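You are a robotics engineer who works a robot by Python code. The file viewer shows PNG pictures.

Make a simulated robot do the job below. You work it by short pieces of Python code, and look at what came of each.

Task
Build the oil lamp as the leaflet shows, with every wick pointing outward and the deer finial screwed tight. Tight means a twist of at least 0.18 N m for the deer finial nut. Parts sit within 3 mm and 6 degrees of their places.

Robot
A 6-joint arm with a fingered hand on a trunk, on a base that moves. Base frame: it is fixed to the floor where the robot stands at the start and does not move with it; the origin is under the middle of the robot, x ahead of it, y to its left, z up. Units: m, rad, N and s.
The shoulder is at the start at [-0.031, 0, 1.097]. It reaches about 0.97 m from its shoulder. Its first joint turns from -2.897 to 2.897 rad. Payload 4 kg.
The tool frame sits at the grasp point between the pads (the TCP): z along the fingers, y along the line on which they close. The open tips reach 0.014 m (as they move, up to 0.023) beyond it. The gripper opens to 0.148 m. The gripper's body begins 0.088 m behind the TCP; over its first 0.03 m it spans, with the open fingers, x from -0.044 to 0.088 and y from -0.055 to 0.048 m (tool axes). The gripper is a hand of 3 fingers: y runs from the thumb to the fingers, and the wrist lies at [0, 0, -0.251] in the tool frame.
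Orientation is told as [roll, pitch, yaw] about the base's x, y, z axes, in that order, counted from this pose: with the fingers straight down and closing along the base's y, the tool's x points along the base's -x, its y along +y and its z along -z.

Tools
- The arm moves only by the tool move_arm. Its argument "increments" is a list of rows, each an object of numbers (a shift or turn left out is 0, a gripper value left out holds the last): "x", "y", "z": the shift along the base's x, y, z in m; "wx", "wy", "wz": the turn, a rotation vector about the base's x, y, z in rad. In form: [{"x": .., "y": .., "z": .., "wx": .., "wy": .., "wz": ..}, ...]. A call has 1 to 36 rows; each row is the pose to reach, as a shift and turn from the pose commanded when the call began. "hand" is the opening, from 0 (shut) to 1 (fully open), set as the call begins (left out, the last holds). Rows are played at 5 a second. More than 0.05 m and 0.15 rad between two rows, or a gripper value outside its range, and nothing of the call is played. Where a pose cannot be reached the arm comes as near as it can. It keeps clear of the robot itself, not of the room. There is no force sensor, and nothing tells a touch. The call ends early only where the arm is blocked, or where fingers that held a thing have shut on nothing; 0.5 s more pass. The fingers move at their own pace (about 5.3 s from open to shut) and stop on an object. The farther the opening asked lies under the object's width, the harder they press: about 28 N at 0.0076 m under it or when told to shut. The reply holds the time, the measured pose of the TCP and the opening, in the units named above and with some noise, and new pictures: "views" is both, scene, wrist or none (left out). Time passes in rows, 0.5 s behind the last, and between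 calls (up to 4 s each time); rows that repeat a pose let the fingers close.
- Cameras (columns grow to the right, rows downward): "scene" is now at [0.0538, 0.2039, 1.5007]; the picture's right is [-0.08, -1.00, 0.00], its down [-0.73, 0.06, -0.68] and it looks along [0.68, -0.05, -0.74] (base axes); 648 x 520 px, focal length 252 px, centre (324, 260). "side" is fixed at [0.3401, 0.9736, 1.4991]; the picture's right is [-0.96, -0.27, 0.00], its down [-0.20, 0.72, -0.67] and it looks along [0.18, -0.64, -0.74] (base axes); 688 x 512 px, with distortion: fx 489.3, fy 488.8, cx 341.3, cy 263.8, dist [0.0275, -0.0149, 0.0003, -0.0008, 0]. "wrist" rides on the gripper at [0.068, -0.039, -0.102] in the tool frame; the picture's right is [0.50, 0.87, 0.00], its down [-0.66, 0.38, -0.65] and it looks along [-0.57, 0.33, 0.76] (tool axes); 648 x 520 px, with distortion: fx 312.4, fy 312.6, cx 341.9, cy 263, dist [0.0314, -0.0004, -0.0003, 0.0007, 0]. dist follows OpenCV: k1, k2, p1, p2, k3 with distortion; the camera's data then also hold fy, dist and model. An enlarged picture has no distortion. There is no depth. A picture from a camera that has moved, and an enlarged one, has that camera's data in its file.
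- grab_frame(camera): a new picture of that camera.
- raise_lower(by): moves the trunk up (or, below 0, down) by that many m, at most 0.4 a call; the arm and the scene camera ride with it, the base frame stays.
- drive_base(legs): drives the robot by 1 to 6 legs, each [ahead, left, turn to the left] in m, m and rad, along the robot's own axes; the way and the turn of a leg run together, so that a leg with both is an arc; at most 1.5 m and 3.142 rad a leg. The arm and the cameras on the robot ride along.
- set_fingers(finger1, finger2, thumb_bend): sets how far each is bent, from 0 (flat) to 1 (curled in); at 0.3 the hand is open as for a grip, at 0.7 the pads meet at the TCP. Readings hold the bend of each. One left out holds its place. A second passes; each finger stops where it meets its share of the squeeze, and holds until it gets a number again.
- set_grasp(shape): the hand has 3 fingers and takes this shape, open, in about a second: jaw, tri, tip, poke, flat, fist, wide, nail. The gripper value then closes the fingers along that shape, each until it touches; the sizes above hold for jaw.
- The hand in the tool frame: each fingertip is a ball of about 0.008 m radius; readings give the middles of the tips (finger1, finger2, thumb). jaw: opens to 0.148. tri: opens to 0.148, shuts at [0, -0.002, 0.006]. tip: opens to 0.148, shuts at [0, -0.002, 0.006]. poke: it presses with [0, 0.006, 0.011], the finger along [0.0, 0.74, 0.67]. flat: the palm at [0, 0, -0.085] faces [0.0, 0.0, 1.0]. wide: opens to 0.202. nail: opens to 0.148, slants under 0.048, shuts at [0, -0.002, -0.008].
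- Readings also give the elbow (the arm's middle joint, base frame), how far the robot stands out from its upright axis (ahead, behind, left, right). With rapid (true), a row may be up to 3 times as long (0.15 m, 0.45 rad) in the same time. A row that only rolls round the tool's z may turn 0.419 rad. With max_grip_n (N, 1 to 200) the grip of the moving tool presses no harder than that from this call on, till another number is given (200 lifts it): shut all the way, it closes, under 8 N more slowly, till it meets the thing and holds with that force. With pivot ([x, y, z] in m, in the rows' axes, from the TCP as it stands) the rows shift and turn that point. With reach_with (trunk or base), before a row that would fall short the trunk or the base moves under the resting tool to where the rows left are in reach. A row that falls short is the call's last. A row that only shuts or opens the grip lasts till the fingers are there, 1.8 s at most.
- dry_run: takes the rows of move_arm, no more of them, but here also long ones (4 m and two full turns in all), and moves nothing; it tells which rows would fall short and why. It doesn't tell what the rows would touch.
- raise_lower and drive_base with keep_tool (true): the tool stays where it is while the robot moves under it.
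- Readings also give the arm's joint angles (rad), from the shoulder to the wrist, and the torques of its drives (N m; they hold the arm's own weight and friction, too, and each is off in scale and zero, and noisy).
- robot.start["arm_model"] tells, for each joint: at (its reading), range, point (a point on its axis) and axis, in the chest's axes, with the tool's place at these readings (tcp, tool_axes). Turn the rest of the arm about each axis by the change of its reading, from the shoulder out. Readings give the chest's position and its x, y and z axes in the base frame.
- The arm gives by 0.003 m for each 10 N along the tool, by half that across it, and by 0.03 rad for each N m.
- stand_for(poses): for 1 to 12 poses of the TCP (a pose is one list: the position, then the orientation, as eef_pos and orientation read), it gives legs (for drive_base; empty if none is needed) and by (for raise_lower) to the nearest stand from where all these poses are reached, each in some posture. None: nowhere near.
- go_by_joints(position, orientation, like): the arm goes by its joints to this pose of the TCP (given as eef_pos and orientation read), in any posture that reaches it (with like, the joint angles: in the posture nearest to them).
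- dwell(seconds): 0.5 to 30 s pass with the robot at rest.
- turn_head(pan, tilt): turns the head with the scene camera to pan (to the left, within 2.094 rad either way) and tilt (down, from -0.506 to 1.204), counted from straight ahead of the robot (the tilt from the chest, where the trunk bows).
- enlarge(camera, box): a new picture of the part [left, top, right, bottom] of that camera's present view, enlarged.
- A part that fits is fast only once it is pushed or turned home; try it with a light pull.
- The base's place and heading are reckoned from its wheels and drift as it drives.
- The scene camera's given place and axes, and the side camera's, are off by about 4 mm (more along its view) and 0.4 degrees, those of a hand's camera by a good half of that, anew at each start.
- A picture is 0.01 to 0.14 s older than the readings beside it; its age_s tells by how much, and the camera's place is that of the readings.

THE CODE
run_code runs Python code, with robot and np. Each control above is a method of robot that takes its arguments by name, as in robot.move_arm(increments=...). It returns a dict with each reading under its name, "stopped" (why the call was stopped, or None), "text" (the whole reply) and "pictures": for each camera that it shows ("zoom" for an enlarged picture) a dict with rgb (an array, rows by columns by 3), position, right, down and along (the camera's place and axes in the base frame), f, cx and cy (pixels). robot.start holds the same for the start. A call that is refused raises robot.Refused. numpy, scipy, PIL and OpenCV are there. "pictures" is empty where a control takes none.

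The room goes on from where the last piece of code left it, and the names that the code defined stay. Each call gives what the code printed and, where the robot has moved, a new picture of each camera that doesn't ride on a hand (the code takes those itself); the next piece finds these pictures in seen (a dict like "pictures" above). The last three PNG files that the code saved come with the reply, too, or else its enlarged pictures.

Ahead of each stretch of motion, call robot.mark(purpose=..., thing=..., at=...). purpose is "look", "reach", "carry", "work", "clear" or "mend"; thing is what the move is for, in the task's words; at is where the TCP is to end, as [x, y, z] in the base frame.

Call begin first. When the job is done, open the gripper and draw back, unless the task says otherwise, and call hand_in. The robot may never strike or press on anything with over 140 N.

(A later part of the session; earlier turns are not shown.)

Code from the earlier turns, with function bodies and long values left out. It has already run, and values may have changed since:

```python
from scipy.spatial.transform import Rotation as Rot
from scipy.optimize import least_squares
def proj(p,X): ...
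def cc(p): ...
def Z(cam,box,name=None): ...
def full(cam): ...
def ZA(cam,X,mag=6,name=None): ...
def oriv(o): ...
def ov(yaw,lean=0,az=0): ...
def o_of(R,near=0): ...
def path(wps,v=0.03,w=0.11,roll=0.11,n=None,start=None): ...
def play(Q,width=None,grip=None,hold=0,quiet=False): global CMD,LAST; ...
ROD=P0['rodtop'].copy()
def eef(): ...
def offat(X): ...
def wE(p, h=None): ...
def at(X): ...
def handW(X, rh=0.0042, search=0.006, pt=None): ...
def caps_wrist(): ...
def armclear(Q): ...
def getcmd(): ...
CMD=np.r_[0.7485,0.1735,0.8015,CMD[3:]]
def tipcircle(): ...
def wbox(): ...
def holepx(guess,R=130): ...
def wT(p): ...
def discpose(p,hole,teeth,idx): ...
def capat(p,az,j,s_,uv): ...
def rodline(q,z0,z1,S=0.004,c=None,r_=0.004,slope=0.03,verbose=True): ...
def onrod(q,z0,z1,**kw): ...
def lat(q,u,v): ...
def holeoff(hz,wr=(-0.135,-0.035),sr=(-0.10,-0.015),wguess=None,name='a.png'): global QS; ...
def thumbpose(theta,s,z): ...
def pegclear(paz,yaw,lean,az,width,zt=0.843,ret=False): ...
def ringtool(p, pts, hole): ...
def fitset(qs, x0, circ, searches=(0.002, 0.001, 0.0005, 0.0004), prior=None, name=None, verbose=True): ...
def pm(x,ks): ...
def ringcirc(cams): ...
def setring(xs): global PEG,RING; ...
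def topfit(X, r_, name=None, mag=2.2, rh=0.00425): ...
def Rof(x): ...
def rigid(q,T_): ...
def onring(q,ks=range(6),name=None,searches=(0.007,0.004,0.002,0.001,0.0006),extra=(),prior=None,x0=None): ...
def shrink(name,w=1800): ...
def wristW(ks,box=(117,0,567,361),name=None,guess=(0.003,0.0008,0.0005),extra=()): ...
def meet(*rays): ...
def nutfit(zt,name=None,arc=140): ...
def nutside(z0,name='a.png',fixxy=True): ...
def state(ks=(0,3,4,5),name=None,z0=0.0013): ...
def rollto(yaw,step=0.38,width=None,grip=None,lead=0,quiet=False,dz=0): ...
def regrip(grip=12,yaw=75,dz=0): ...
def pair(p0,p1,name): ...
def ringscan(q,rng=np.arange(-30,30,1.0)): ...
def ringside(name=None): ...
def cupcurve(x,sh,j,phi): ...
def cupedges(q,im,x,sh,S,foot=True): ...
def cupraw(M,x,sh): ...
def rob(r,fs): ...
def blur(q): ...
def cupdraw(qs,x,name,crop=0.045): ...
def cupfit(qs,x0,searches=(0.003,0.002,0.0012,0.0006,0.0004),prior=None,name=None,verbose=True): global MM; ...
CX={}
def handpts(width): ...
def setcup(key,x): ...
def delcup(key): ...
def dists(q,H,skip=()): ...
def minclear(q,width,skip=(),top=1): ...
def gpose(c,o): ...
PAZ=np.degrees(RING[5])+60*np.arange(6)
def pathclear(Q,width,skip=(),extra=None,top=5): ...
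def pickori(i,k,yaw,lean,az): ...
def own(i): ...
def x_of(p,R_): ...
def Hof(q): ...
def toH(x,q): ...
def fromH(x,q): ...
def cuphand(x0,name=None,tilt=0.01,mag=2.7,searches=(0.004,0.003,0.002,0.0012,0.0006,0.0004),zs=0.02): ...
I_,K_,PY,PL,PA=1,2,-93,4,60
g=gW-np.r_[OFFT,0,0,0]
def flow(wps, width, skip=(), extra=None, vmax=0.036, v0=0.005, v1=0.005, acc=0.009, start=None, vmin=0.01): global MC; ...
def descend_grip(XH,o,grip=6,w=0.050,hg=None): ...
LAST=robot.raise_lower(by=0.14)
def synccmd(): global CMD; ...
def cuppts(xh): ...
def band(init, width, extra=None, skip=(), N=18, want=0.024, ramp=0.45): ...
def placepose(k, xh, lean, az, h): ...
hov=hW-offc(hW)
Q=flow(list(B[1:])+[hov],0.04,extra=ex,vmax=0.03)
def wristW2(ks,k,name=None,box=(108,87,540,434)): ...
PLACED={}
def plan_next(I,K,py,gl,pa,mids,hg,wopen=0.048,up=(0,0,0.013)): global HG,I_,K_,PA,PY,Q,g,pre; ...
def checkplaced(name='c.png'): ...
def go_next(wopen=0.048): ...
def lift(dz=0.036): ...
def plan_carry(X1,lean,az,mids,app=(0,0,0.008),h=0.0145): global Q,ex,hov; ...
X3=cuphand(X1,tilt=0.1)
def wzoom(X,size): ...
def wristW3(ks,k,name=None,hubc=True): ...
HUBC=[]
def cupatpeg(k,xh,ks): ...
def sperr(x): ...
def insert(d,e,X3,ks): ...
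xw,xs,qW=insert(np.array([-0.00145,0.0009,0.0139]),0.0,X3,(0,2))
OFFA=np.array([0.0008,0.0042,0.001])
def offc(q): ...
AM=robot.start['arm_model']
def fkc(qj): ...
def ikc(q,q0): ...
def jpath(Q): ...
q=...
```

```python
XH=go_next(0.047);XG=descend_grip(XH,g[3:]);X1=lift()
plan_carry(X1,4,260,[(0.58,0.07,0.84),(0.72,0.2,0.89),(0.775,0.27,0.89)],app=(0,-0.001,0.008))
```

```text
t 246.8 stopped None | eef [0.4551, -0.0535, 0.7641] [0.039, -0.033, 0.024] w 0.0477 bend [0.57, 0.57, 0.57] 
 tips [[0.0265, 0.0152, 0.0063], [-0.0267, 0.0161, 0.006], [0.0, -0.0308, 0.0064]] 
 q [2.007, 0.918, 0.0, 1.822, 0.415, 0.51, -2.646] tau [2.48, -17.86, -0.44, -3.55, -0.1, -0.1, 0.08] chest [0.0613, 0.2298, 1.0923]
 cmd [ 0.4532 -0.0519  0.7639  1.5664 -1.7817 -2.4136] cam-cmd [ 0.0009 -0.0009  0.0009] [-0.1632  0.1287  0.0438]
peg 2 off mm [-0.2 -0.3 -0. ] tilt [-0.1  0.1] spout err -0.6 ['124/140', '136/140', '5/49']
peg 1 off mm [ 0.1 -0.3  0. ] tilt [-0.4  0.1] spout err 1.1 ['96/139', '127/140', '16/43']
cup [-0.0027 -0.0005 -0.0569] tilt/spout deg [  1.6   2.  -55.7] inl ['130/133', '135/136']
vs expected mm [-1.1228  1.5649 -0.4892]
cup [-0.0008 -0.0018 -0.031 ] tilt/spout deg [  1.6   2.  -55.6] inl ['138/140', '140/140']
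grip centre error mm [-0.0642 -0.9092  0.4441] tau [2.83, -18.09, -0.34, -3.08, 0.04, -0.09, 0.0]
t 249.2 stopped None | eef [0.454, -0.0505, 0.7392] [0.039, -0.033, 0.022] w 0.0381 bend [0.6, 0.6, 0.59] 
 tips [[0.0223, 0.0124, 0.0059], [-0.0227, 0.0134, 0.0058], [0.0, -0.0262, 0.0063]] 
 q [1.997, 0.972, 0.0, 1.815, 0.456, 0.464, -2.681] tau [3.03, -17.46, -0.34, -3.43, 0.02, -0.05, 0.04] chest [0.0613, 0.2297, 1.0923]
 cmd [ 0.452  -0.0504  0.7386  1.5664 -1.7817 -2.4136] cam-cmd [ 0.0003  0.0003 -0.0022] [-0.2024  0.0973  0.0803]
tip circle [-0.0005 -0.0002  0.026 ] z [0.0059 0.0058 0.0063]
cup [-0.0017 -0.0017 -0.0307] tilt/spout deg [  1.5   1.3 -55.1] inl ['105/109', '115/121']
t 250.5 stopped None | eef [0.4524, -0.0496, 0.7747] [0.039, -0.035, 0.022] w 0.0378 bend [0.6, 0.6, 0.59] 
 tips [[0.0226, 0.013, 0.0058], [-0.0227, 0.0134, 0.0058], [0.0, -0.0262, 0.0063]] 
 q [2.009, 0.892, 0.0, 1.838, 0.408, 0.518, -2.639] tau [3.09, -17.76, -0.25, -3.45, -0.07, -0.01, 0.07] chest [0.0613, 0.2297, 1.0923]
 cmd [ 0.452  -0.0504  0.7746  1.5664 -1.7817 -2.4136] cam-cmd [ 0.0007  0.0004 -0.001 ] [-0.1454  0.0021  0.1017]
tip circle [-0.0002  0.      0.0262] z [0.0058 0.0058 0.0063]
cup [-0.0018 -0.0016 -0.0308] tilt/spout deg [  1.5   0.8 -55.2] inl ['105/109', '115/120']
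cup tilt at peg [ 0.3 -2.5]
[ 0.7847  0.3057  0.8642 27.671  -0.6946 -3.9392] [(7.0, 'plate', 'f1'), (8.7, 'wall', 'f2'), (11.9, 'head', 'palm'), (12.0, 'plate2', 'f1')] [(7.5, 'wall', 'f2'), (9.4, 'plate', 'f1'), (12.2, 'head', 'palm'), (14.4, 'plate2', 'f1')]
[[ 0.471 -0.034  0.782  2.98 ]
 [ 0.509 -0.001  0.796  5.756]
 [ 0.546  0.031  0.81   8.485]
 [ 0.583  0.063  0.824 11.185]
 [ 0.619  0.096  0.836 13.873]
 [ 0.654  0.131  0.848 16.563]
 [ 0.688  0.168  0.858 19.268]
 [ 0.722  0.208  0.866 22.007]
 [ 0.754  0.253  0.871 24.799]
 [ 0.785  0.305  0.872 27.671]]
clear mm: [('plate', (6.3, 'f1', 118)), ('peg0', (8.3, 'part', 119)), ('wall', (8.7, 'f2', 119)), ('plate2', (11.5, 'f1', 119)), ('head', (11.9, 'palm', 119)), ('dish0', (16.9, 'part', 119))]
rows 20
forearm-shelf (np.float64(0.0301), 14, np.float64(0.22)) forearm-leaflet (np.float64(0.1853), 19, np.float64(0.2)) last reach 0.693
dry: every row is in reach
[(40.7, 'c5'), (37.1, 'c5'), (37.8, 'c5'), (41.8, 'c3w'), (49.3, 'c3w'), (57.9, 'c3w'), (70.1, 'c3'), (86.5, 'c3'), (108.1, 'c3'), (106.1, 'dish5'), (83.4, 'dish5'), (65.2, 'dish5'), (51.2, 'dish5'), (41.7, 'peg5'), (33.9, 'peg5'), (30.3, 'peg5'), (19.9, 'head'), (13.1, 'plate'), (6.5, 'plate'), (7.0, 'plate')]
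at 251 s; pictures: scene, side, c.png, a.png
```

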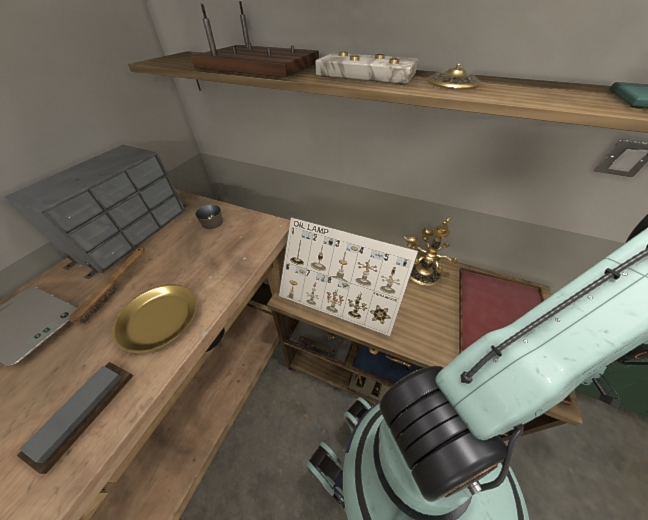

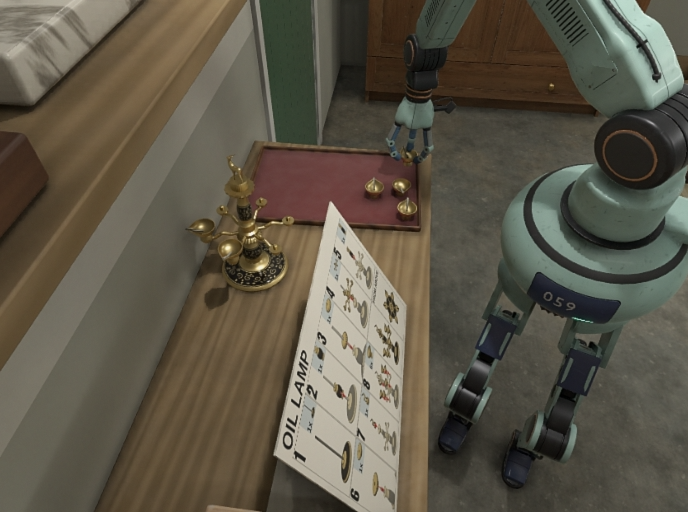

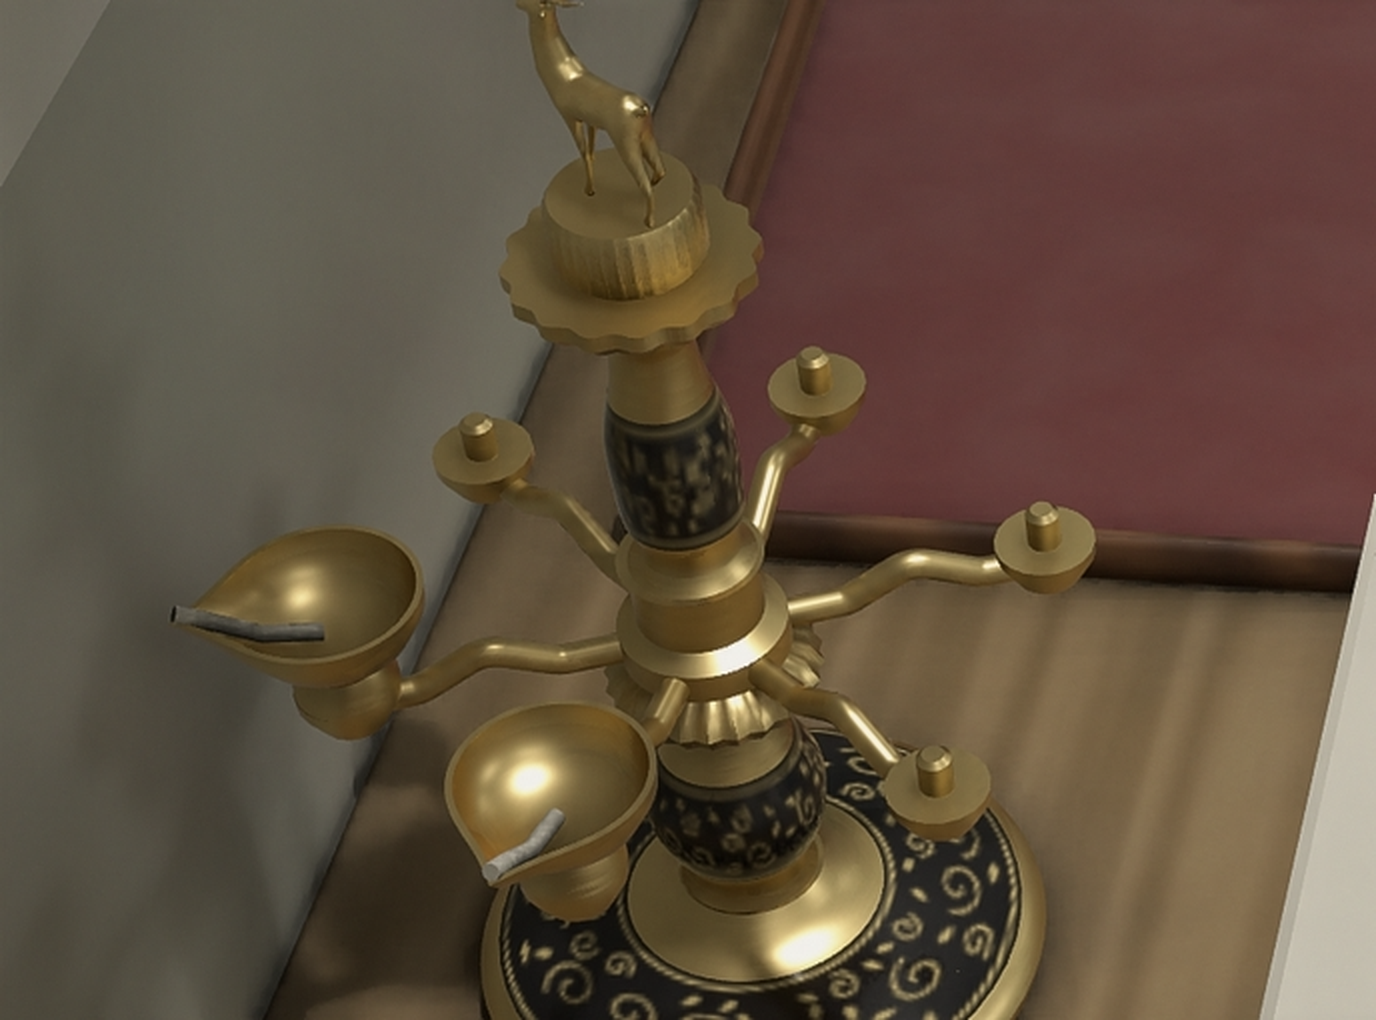

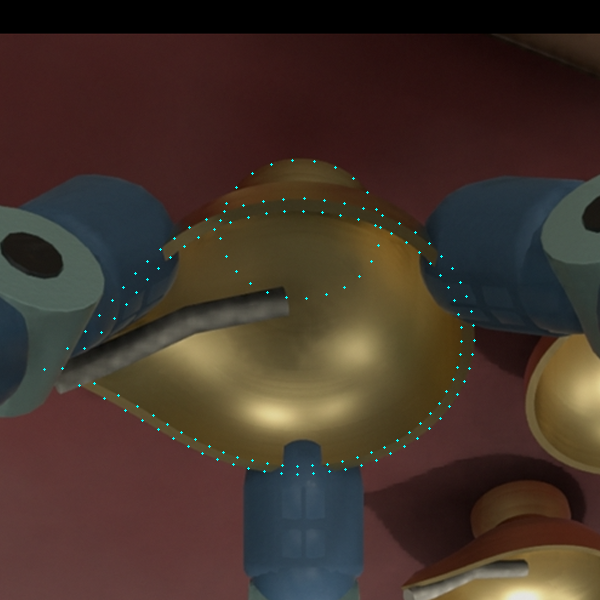

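```python
def updring():
    global PAZ
    q=cc(ZA('side',ROD+[0,0,-0.11],5));ks=[k for k in range(6) if k not in PLACED]
    x=fitset([q],RING,ringcirc({k:(0,) for k in ks}),searches=(0.002,0.001,0.0005),prior=[1e-4,1e-4,1e-5,2e-4,2e-4,.1]);setring(x);PAZ=np.degrees(RING[5])+60*np.arange(6)
    q=cc(ZA('side',ROD+[0,0,-0.085],4.3))
    for k in PLACED:
        x=cupfit([q],np.r_[PEG[k],0,0,np.radians(PAZ[k])],searches=(0.002,0.0012,0.0006,0.0004),prior=[.01,.01,1e-5,1e-4,1e-4,.2],verbose=False);PLACED[k]=x;setcup('k%d'%k,x)
def carry(ks):
    robot.mark(purpose='carry',thing='cup',at=list(map(float,hov[:3])))
    play(Q);tipcircle();X3=cuphand(X1,tilt=0.1);r=cupatpeg(K_,X3,ks);ZA('side',PEG[K_]+[0,0,0.06],4,'c.png');return (X3,)+r
updring();plan_carry(X1,3.5,255,[(0.58,0.07,0.84),(0.72,0.2,0.89),(0.775,0.27,0.89)],app=(0,-0.001,0.008));assert MC>5
X3,xw,xs,qW=carry((1,5))
```

```text
fit [0.7078 0.3463 0.8078] tilt/yaw deg [  0.0974   0.0715 -27.3086] dr mm [0.0942] inl ['67/72', '67/76', '73/76', '74/77']
cup tilt at peg [ 0.1 -2. ]
[ 0.7847  0.3063  0.8642 27.8356 -0.9059 -3.3807] [(6.2, 'plate', 'f1'), (8.8, 'wall', 'f2'), (10.9, 'head', 'palm'), (11.3, 'plate2', 'f1')] [(7.6, 'wall', 'f2'), (8.5, 'plate', 'f1'), (11.1, 'head', 'palm'), (13.7, 'plate2', 'f1')]
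[[ 0.472 -0.034  0.782  2.988]
 [ 0.51  -0.002  0.796  5.781]
 [ 0.547  0.03   0.81   8.526]
 [ 0.584  0.062  0.824 11.243]
 [ 0.62   0.095  0.836 13.947]
 [ 0.656  0.13   0.848 16.653]
 [ 0.69   0.167  0.858 19.376]
 [ 0.724  0.207  0.866 22.132]
 [ 0.755  0.253  0.871 24.943]
 [ 0.785  0.305  0.872 27.836]]
clear mm: [('plate', (5.6, 'f1', 118)), ('peg0', (8.3, 'part', 119)), ('wall', (8.8, 'f2', 119)), ('plate2', (10.8, 'f1', 119)), ('head', (10.9, 'palm', 119)), ('slim', (16.8, 'f1', 119))]
rows 20
forearm-shelf (np.float64(0.0301), 14, np.float64(0.22)) forearm-leaflet (np.float64(0.1848), 19, np.float64(0.2)) last reach 0.693
dry: every row is in reach
[(40.7, 'c5'), (37.1, 'c5'), (37.9, 'c5'), (41.9, 'c3w'), (49.1, 'c3w'), (57.8, 'c3w'), (70.3, 'c3'), (86.8, 'c3'), (108.6, 'c3'), (106.4, 'dish5'), (83.8, 'dish5'), (65.7, 'dish5'), (51.9, 'dish5'), (42.7, 'peg5'), (34.0, 'peg5'), (30.5, 'peg5'), (19.2, 'head'), (12.5, 'plate'), (5.9, 'plate'), (6.2, 'plate')]
t 254.9 stopped None | eef [0.7857, 0.3062, 0.8636] [0.043, -0.039, 0.484] w 0.0391 bend [0.6, 0.61, 0.59] 
 tips [[0.0226, 0.013, 0.0058], [-0.022, 0.013, 0.0057], [-0.0002, -0.0269, 0.0051]] 
 q [1.292, 1.229, 0.0, 0.538, 0.218, 1.319, -2.066] tau [4.18, -23.69, -0.17, -5.7, 0.08, -0.12, -0.01] chest [0.0613, 0.2297, 1.0923]
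 cmd [ 0.7847  0.3063  0.8642 27.8356 -0.9059 -3.3807] cam-cmd [-0.0006 -0.001  -0.0011] [-0.0689  0.0103  0.1341]
tip circle [ 0.0003 -0.0007  0.0262] z [0.0058 0.0057 0.0051]
cup [-0.0013 -0.0016 -0.0299] tilt/spout deg [ -0.1   1.3 -54.5] inl ['106/109', '109/120']
fit [0.7119 0.3458 0.8089] tilt/yaw deg [ -0.1097  -0.0373 -27.1168] dr mm [-0.0023  0.1017  0.1336  0.2149 -0.0271] inl ['112/121', '108/116', '33/40', '54/55', '48/48']
hand true-cmd [-3.58  4.15 -1.6   0.11  0.29  0.27] true-eef z -1.0
wrist: foot-peg mm [ 0.78  1.18 14.54] tilt [-1.3 -2. ] spout err 0.7
cup [0.7816 0.3091 0.8326] tilt/spout deg [ -1.5  -1.8 -26.7] inl ['93/100', '86/104', '49/50']
side:  foot-peg mm [ 1.35  0.16 14.54] tilt [-1.5 -1.8] spout err 0.7
at 255 s; pictures: scene, side, b.png, a.png, c.png
```

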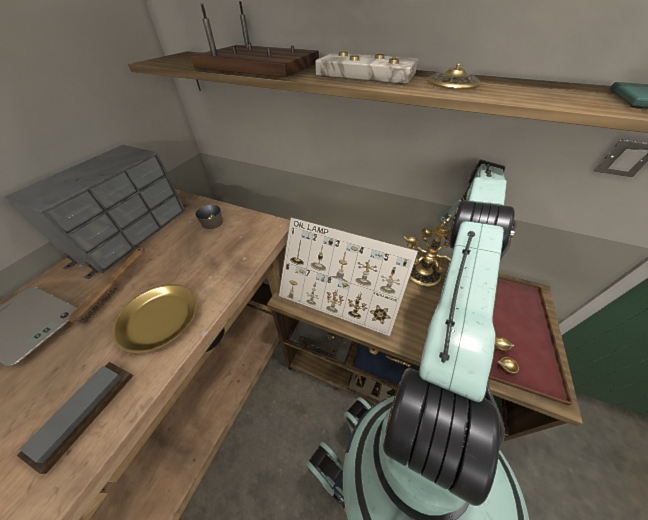

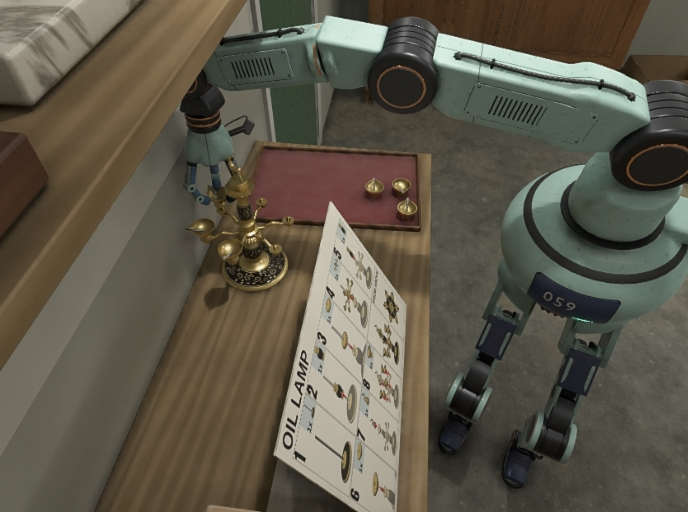

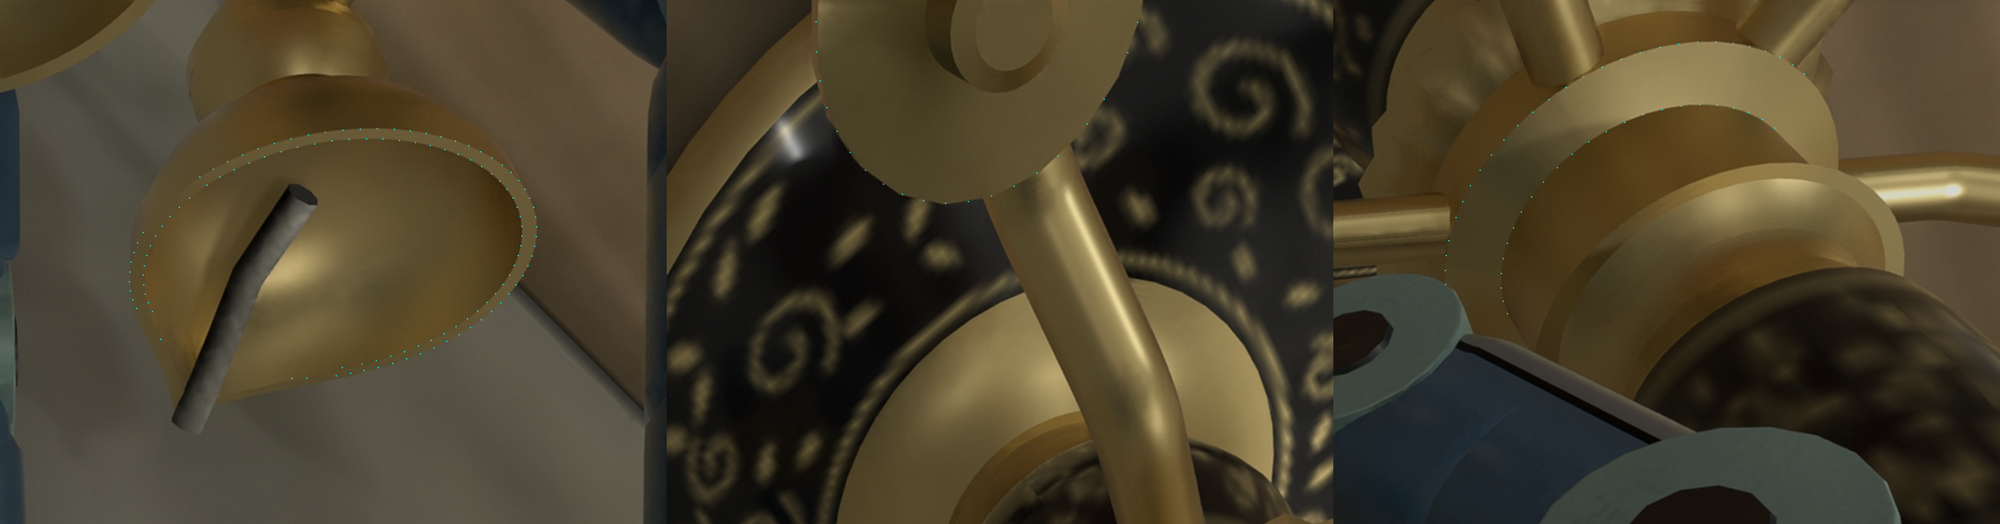

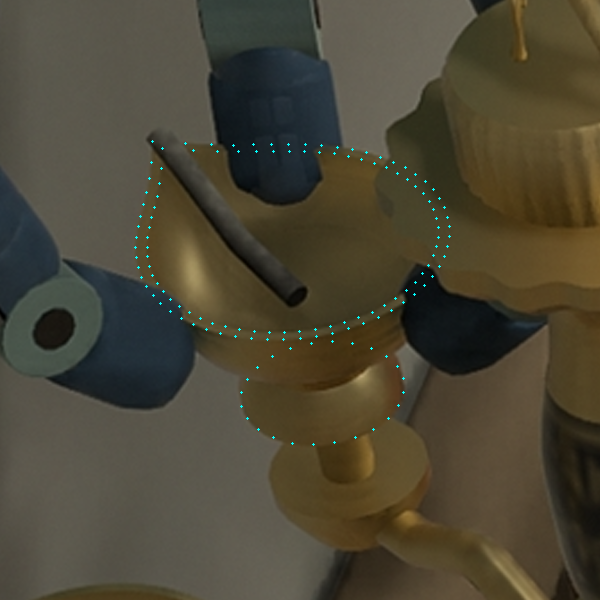

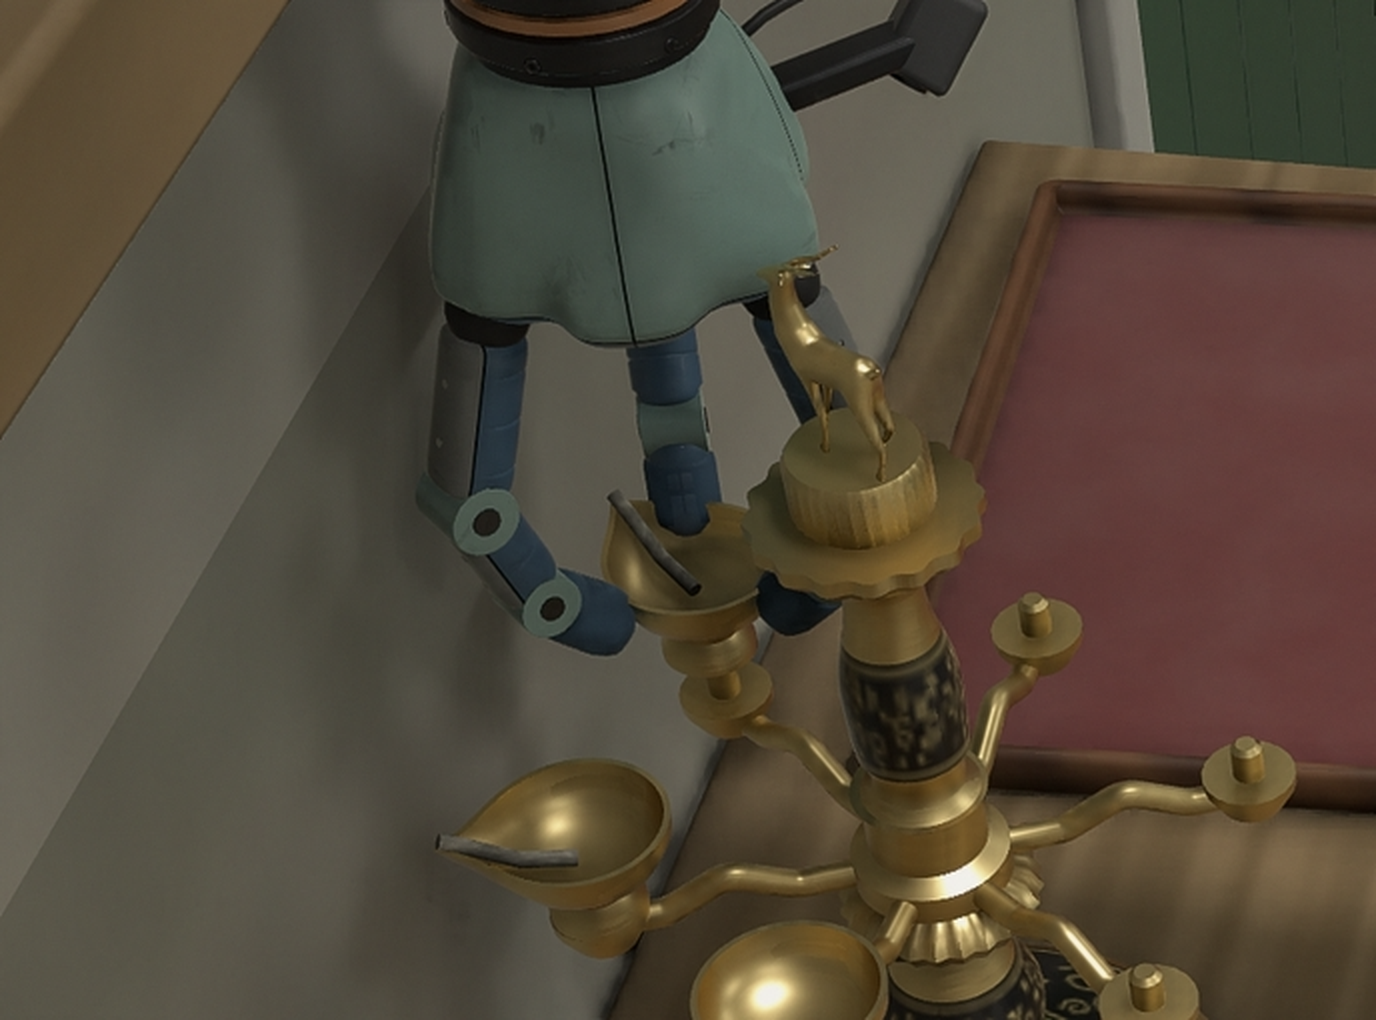

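```python
xw,xs,qW=insert(np.array([0.0008,0.0008,0.0151]),0.7,X3,(1,5))
PLACED[K_]=np.r_[xs[:3],0,0,xs[5]];setcup('k%d'%K_,xs)
for yaw,lean,az in ((-33,3,235),(37,3,310)):
    print(yaw,minclear(gpose(PEG[5],ov(yaw,lean,az)),0.047,top=4))
plan_next(3,5,-33,2.5,235,[(0.75,0.24,0.885),(0.63,0.14,0.85)],0.026,wopen=0.047,up=(-0.0002,-0.0006,0.014))
```

```text
tau [3.78, -23.52, -0.44, -5.45, 0.01, -0.13, 0.03]
cup [-0.0009 -0.0013 -0.0304] tilt/spout deg [ -0.4   1.  -53.7] inl ['105/112', '117/122']
fit [0.7114 0.3454 0.8098] tilt/yaw deg [  0.0006   0.0063 -27.2655] dr mm [ 0.1666 -0.5593  1.028   0.2985  0.1425] inl ['73/100', '66/94', '38/41', '44/56', '34/45']
hand true-cmd [-4.4   4.81 -2.02  0.44  0.11  0.2 ] true-eef z -1.8
wrist: foot-peg mm [-0.4   1.67  4.79] tilt [-1.7 -2.5] spout err 1.2
cup [0.7813 0.3071 0.8229] tilt/spout deg [ -1.3  -2.1 -26.7] inl ['75/85', '70/96', '49/50']
side:  foot-peg mm [ 1.03 -1.84  4.79] tilt [-1.3 -2.1] spout err 0.6
tau [3.73, -23.55, -0.39, -5.44, 0.01, -0.15, 0.1]
cup [-0.001  -0.0013 -0.0302] tilt/spout deg [ -0.3   1.  -53.6] inl ['104/111', '113/119']
fit [0.7106 0.346  0.8095] tilt/yaw deg [  0.027    0.0282 -27.3504] dr mm [ 0.118  -0.556   1.0309  0.3528  0.193 ] inl ['69/102', '66/93', '34/42', '41/53', '31/44']
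hand true-cmd [-3.95  4.65 -2.08  0.57 -0.01  0.29] true-eef z -1.5
wrist: foot-peg mm [-0.26  1.43 -0.46] tilt [-1.6 -2.3] spout err 0.5
cup [0.7816 0.3072 0.8176] tilt/spout deg [ -1.6  -2.2 -27.9] inl ['83/92', '95/121', '46/50']
side:  foot-peg mm [ 1.28 -1.66 -0.46] tilt [-1.6 -2.2] spout err -0.6
-33 [(8.0, 'plate', 'f1'), (12.7, 'plate2', 'f1'), (15.7, 'slim', 'f1'), (19.9, 'nut', 'f1')]
37 [(9.2, 'plate', 'f2'), (14.0, 'plate2', 'f2'), (17.1, 'slim', 'f2'), (20.9, 'head', 'palm')]
grasp [  0.5129   0.0494   0.7397 -19.0962  -0.8998  -2.3324] [(16.4, 'floor', 'th')]
[[  0.784   0.305   0.864  26.23 ]
 [  0.759   0.261   0.879  20.743]
 [  0.731   0.224   0.884  15.381]
 [  0.701   0.191   0.879  10.096]
 [  0.669   0.163   0.867   4.852]
 [  0.636   0.136   0.852  -0.384]
 [  0.602   0.111   0.832  -5.639]
 [  0.567   0.086   0.811 -10.948]
 [  0.531   0.062   0.788 -16.347]]
clear mm: [('k0', (-2.0, 'th', 0)), ('k0w', (2.5, 'th', 0)), ('plate', (4.6, 'f1', 4)), ('wall', (7.2, 'f2', 0)), ('plate2', (9.5, 'f1', 4)), ('head', (10.6, 'palm', 3))]
rows 17
forearm-shelf (np.float64(0.0237), 5, np.float64(0.22)) forearm-leaflet (np.float64(0.1814), 0, np.float64(0.18)) last reach 0.463
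dry: every row is in reach
[(-1.3, 'k0'), (4.3, 'k0'), (9.9, 'k0'), (14.0, 'k0'), (20.1, 'k0'), (34.4, 'k0'), (54.2, 'peg5'), (61.1, 'peg5'), (74.7, 'dish5'), (90.5, 'dish5'), (112.2, 'dish5'), (91.0, 'c3'), (62.9, 'c3'), (40.4, 'c3w'), (27.8, 'c3w'), (19.6, 'c3w'), (11.7, 'c3w')]
at 257 s; pictures: scene, side, b.png, a.png
```

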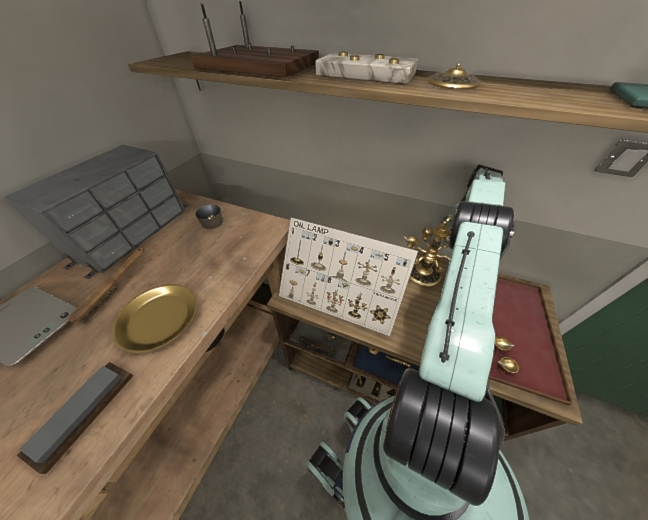

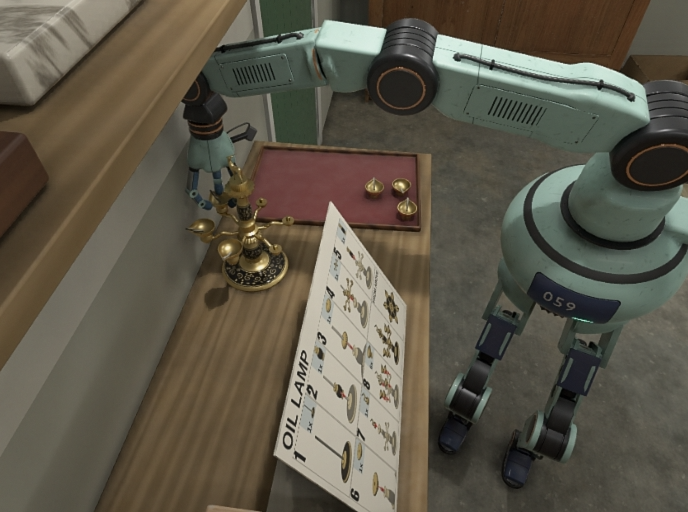

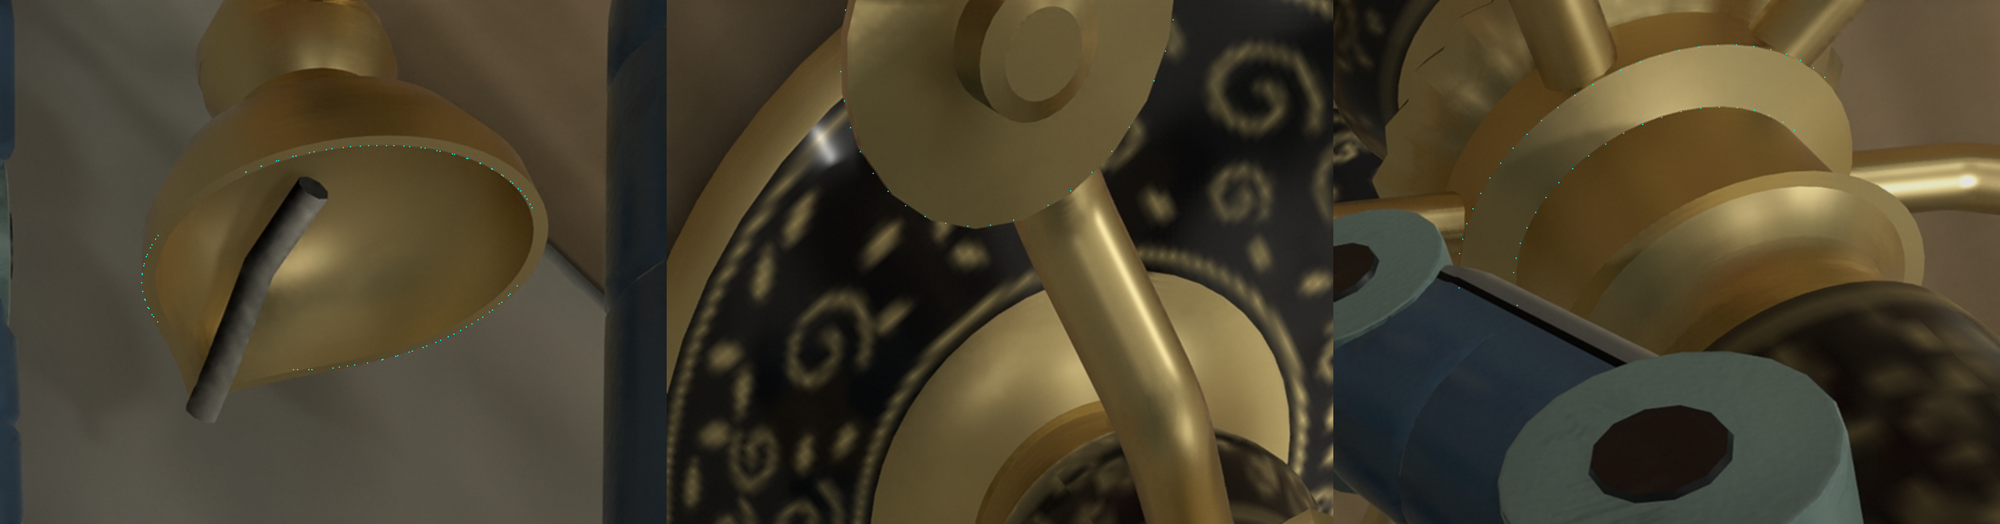

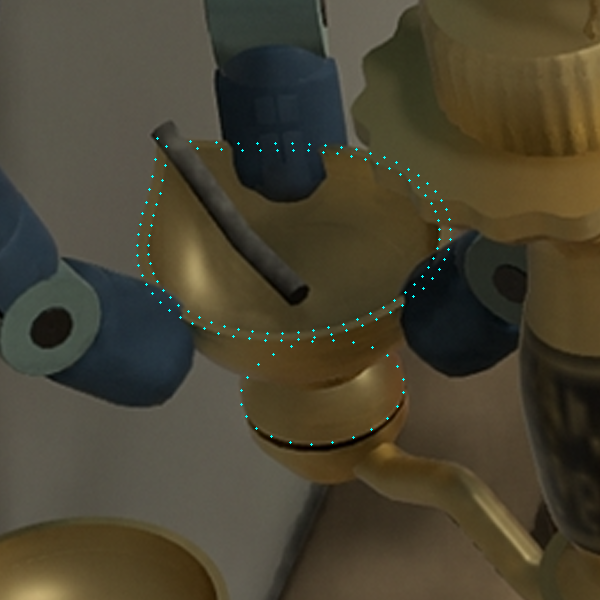

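```python
play([CMD+[-0.0002,0,-0.0012,0,0,0]])
q=cc(ZA('side',PEG[0]+[0,0,0.03],6));xs=cupfit([q],np.r_[PEG[0],xs[3:]],searches=(0.002,0.0012,0.0006,0.0004),prior=[.01,.01,1e-5,.02,.02,.1],name='b.png');print((xs[:3]-PEG[0])*1e3)
assert np.linalg.norm(xs[:2]-PEG[0,:2])<0.0015
PLACED[0]=np.r_[xs[:3],0,0,xs[5]];setcup('k0',xs)
plan_next(3,5,-33,2.5,235,[(0.75,0.24,0.885),(0.63,0.14,0.85)],0.026,wopen=0.047,up=(0.0,-0.0008,0.015))
XH=go_next(0.047);XG=descend_grip(XH,g[3:]);X1=lift();updring()
plan_carry(X1,3.2,235,[(0.6,0.13,0.845),(0.68,0.22,0.88)],app=(-0.0005,-0.001,0.008))
```

```text
t 257.4 stopped None | eef [0.782, 0.3056, 0.8488] [0.041, -0.04, 0.46] w 0.0392 bend [0.6, 0.61, 0.59] 
 tips [[0.0226, 0.013, 0.0058], [-0.022, 0.013, 0.0057], [-0.0002, -0.0269, 0.0051]] 
 q [1.29, 1.225, 0.0, 0.588, 0.222, 1.271, -2.053] tau [3.87, -22.41, -0.22, -5.67, 0.02, 0.12, 0.03] chest [0.0614, 0.2297, 1.0923]
 cmd [ 0.7836  0.3056  0.8488 26.2303 -0.9059 -3.3807] cam-cmd [-0.0013 -0.0003 -0.0014] [ 0.2448 -0.0236  0.2635]
cup [0.7809 0.308  0.8181] tilt/spout deg [ -3.6  -1.2 -28. ] inl ['90/99', '100/119', '38/44']
[ 0.6561 -0.9039  0.0002]
grasp [  0.5129   0.0494   0.7397 -19.0962  -0.8998  -2.3324] [(16.4, 'floor', 'th')]
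[[  0.784   0.305   0.864  26.23 ]
 [  0.759   0.261   0.88   20.798]
 [  0.731   0.224   0.885  15.467]
 [  0.701   0.191   0.88   10.193]
 [  0.669   0.163   0.868   4.945]
 [  0.636   0.136   0.852  -0.302]
 [  0.602   0.111   0.833  -5.577]
 [  0.567   0.086   0.812 -10.908]
 [  0.531   0.062   0.789 -16.334]]
clear mm: [('k0', (-1.2, 'th', 0)), ('k0w', (2.7, 'th', 0)), ('plate', (4.9, 'f1', 4)), ('wall', (7.4, 'f2', 1)), ('plate2', (9.8, 'f1', 4)), ('head', (10.6, 'palm', 1))]
rows 17
forearm-shelf (np.float64(0.0235), 5, np.float64(0.22)) forearm-leaflet (np.float64(0.1809), 0, np.float64(0.18)) last reach 0.463
dry: every row is in reach
[(-0.9, 'k0'), (3.7, 'k0'), (9.2, 'k0'), (13.1, 'k0'), (19.5, 'k0'), (32.6, 'k0'), (54.7, 'peg5'), (60.6, 'peg5'), (74.4, 'dish5'), (89.7, 'dish5'), (111.1, 'dish5'), (92.6, 'c3'), (64.1, 'c3'), (41.1, 'c3w'), (28.0, 'c3w'), (19.7, 'c3w'), (11.7, 'c3w')]
t 262.6 stopped None | eef [0.5113, 0.0506, 0.7645] [0.046, -0.003, -0.331] w 0.0467 bend [0.57, 0.58, 0.57] 
 tips [[0.0268, 0.0155, 0.0064], [-0.0274, 0.0148, 0.006], [0.0005, -0.0316, 0.0049]] 
 q [1.766, 0.876, 0.0, 1.84, 0.436, 0.501, -2.068] tau [3.14, -16.85, -0.35, -3.55, 0.05, -0.09, 0.0] chest [0.0612, 0.2297, 1.0923]
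 cmd [  0.5129   0.0494   0.7647 -19.0962  -0.8998  -2.3324] cam-cmd [ 0.      0.0003 -0.0029] [ 0.0914  0.0678 -0.1232]
peg 2 off mm [ 0.1 -0.3 -0. ] tilt [-0.1  0. ] spout err -0.9 ['127/140', '136/140', '7/49']
peg 1 off mm [ 0.1 -0.7  0. ] tilt [-0.3  0.1] spout err 1.1 ['110/139', '121/140', '16/42']
peg 0 off mm [-0.2 -0.1  0. ] tilt [ 0.1 -0.1] spout err -0.4 ['125/135', '92/135', '13/36']
cup [ 0.0007 -0.0011 -0.0564] tilt/spout deg [ -0.    2.3 -54.7] inl ['130/131', '133/134']
vs expected mm [0.7739 1.1198 0.5778]
cup [-0.0008 -0.0028 -0.0321] tilt/spout deg [ -0.1   2.2 -54.7] inl ['139/140', '140/140']
grip centre error mm [-0.7945 -1.8124 -0.0879] tau [2.9, -17.49, -0.17, -3.07, 0.06, -0.09, 0.01]
t 264.8 stopped None | eef [0.5149, 0.0513, 0.7384] [0.046, -0.003, -0.331] w 0.04 bend [0.6, 0.61, 0.59] 
 tips [[0.0229, 0.0131, 0.0066], [-0.0217, 0.0119, 0.0048], [-0.0002, -0.0273, 0.0056]] 
 q [1.754, 0.93, 0.0, 1.82, 0.469, 0.468, -2.091] tau [3.06, -17.55, -0.32, -3.42, 0.02, -0.05, 0.04] chest [0.0613, 0.2297, 1.0923]
 cmd [  0.514    0.0502   0.74   -19.0962  -0.8998  -2.3324] cam-cmd [ 0.0004  0.0014 -0.001 ] [ 0.1065  0.013  -0.1046]
tip circle [ 0.001  -0.0012  0.0262] z [0.0066 0.0048 0.0056]
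cup [-0.0008 -0.0024 -0.0306] tilt/spout deg [ -1.7   1.5 -54. ] inl ['104/109', '111/118']
t 266.1 stopped None | eef [0.5143, 0.0509, 0.7746] [0.046, -0.003, -0.331] w 0.0395 bend [0.6, 0.61, 0.59] 
 tips [[0.0229, 0.0131, 0.0066], [-0.0217, 0.0119, 0.0048], [-0.0001, -0.0268, 0.0052]] 
 q [1.766, 0.852, 0.0, 1.843, 0.422, 0.52, -2.049] tau [3.13, -16.94, -0.48, -3.89, -0.09, 0.0, 0.08] chest [0.0613, 0.2297, 1.0923]
 cmd [  0.514    0.0502   0.776  -19.0962  -0.8998  -2.3324] cam-cmd [ 0.0006  0.0019 -0.0025] [ 0.0975 -0.0468 -0.0843]
tip circle [ 0.001  -0.0008  0.026 ] z [0.0066 0.0048 0.0052]
cup [-0.0007 -0.0022 -0.0308] tilt/spout deg [ -1.7   1.4 -53.8] inl ['102/107', '107/116']
fit [0.7078 0.3463 0.8078] tilt/yaw deg [  0.0961   0.0732 -27.3764] dr mm [0.0986] inl ['67/76', '73/76', '74/77']
cup tilt at peg [-2.5 -0.5]
[  0.7152   0.2617   0.8641 -33.5132  -1.8354  -2.6213] [(5.3, 'plate', 'f1'), (9.8, 'plate2', 'f1'), (15.7, 'slim', 'f1'), (16.8, 'nut', 'f1')] [(7.5, 'plate', 'f1'), (12.1, 'plate2', 'f1'), (14.8, 'slim', 'f1'), (19.5, 'nut', 'f1')]
[[  0.524   0.061   0.784 -19.88 ]
 [  0.544   0.082   0.8   -21.418]
 [  0.564   0.103   0.814 -22.929]
 [  0.584   0.124   0.829 -24.425]
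 [  0.604   0.145   0.842 -25.912]
 [  0.624   0.166   0.854 -27.399]
 [  0.645   0.188   0.864 -28.894]
 [  0.667   0.211   0.871 -30.403]
 [  0.69    0.235   0.874 -31.939]
 [  0.715   0.261   0.872 -33.513]]
clear mm: [('plate', (4.2, 'f1', 117)), ('peg5', (7.2, 'part', 119)), ('plate2', (9.6, 'f1', 119)), ('slim', (15.8, 'f1', 119)), ('dish5', (15.9, 'part', 119)), ('nut', (16.2, 'f1', 117))]
rows 14
forearm-shelf (np.float64(0.0272), 11, np.float64(0.2)) forearm-leaflet (np.float64(0.2001), 13, np.float64(0.08)) last reach 0.617
dry: every row is in reach
[(42.3, 'c5'), (54.5, 'c5'), (73.3, 'c5'), (86.8, 'floor'), (100.7, 'floor'), (113.9, 'floor'), (98.8, 'dish5'), (79.7, 'dish5'), (60.8, 'dish5'), (44.8, 'peg5'), (31.2, 'plate'), (13.3, 'plate'), (4.3, 'plate'), (5.3, 'plate')]
at 266 s; pictures: scene, side, b.png, c.png, a.png
```

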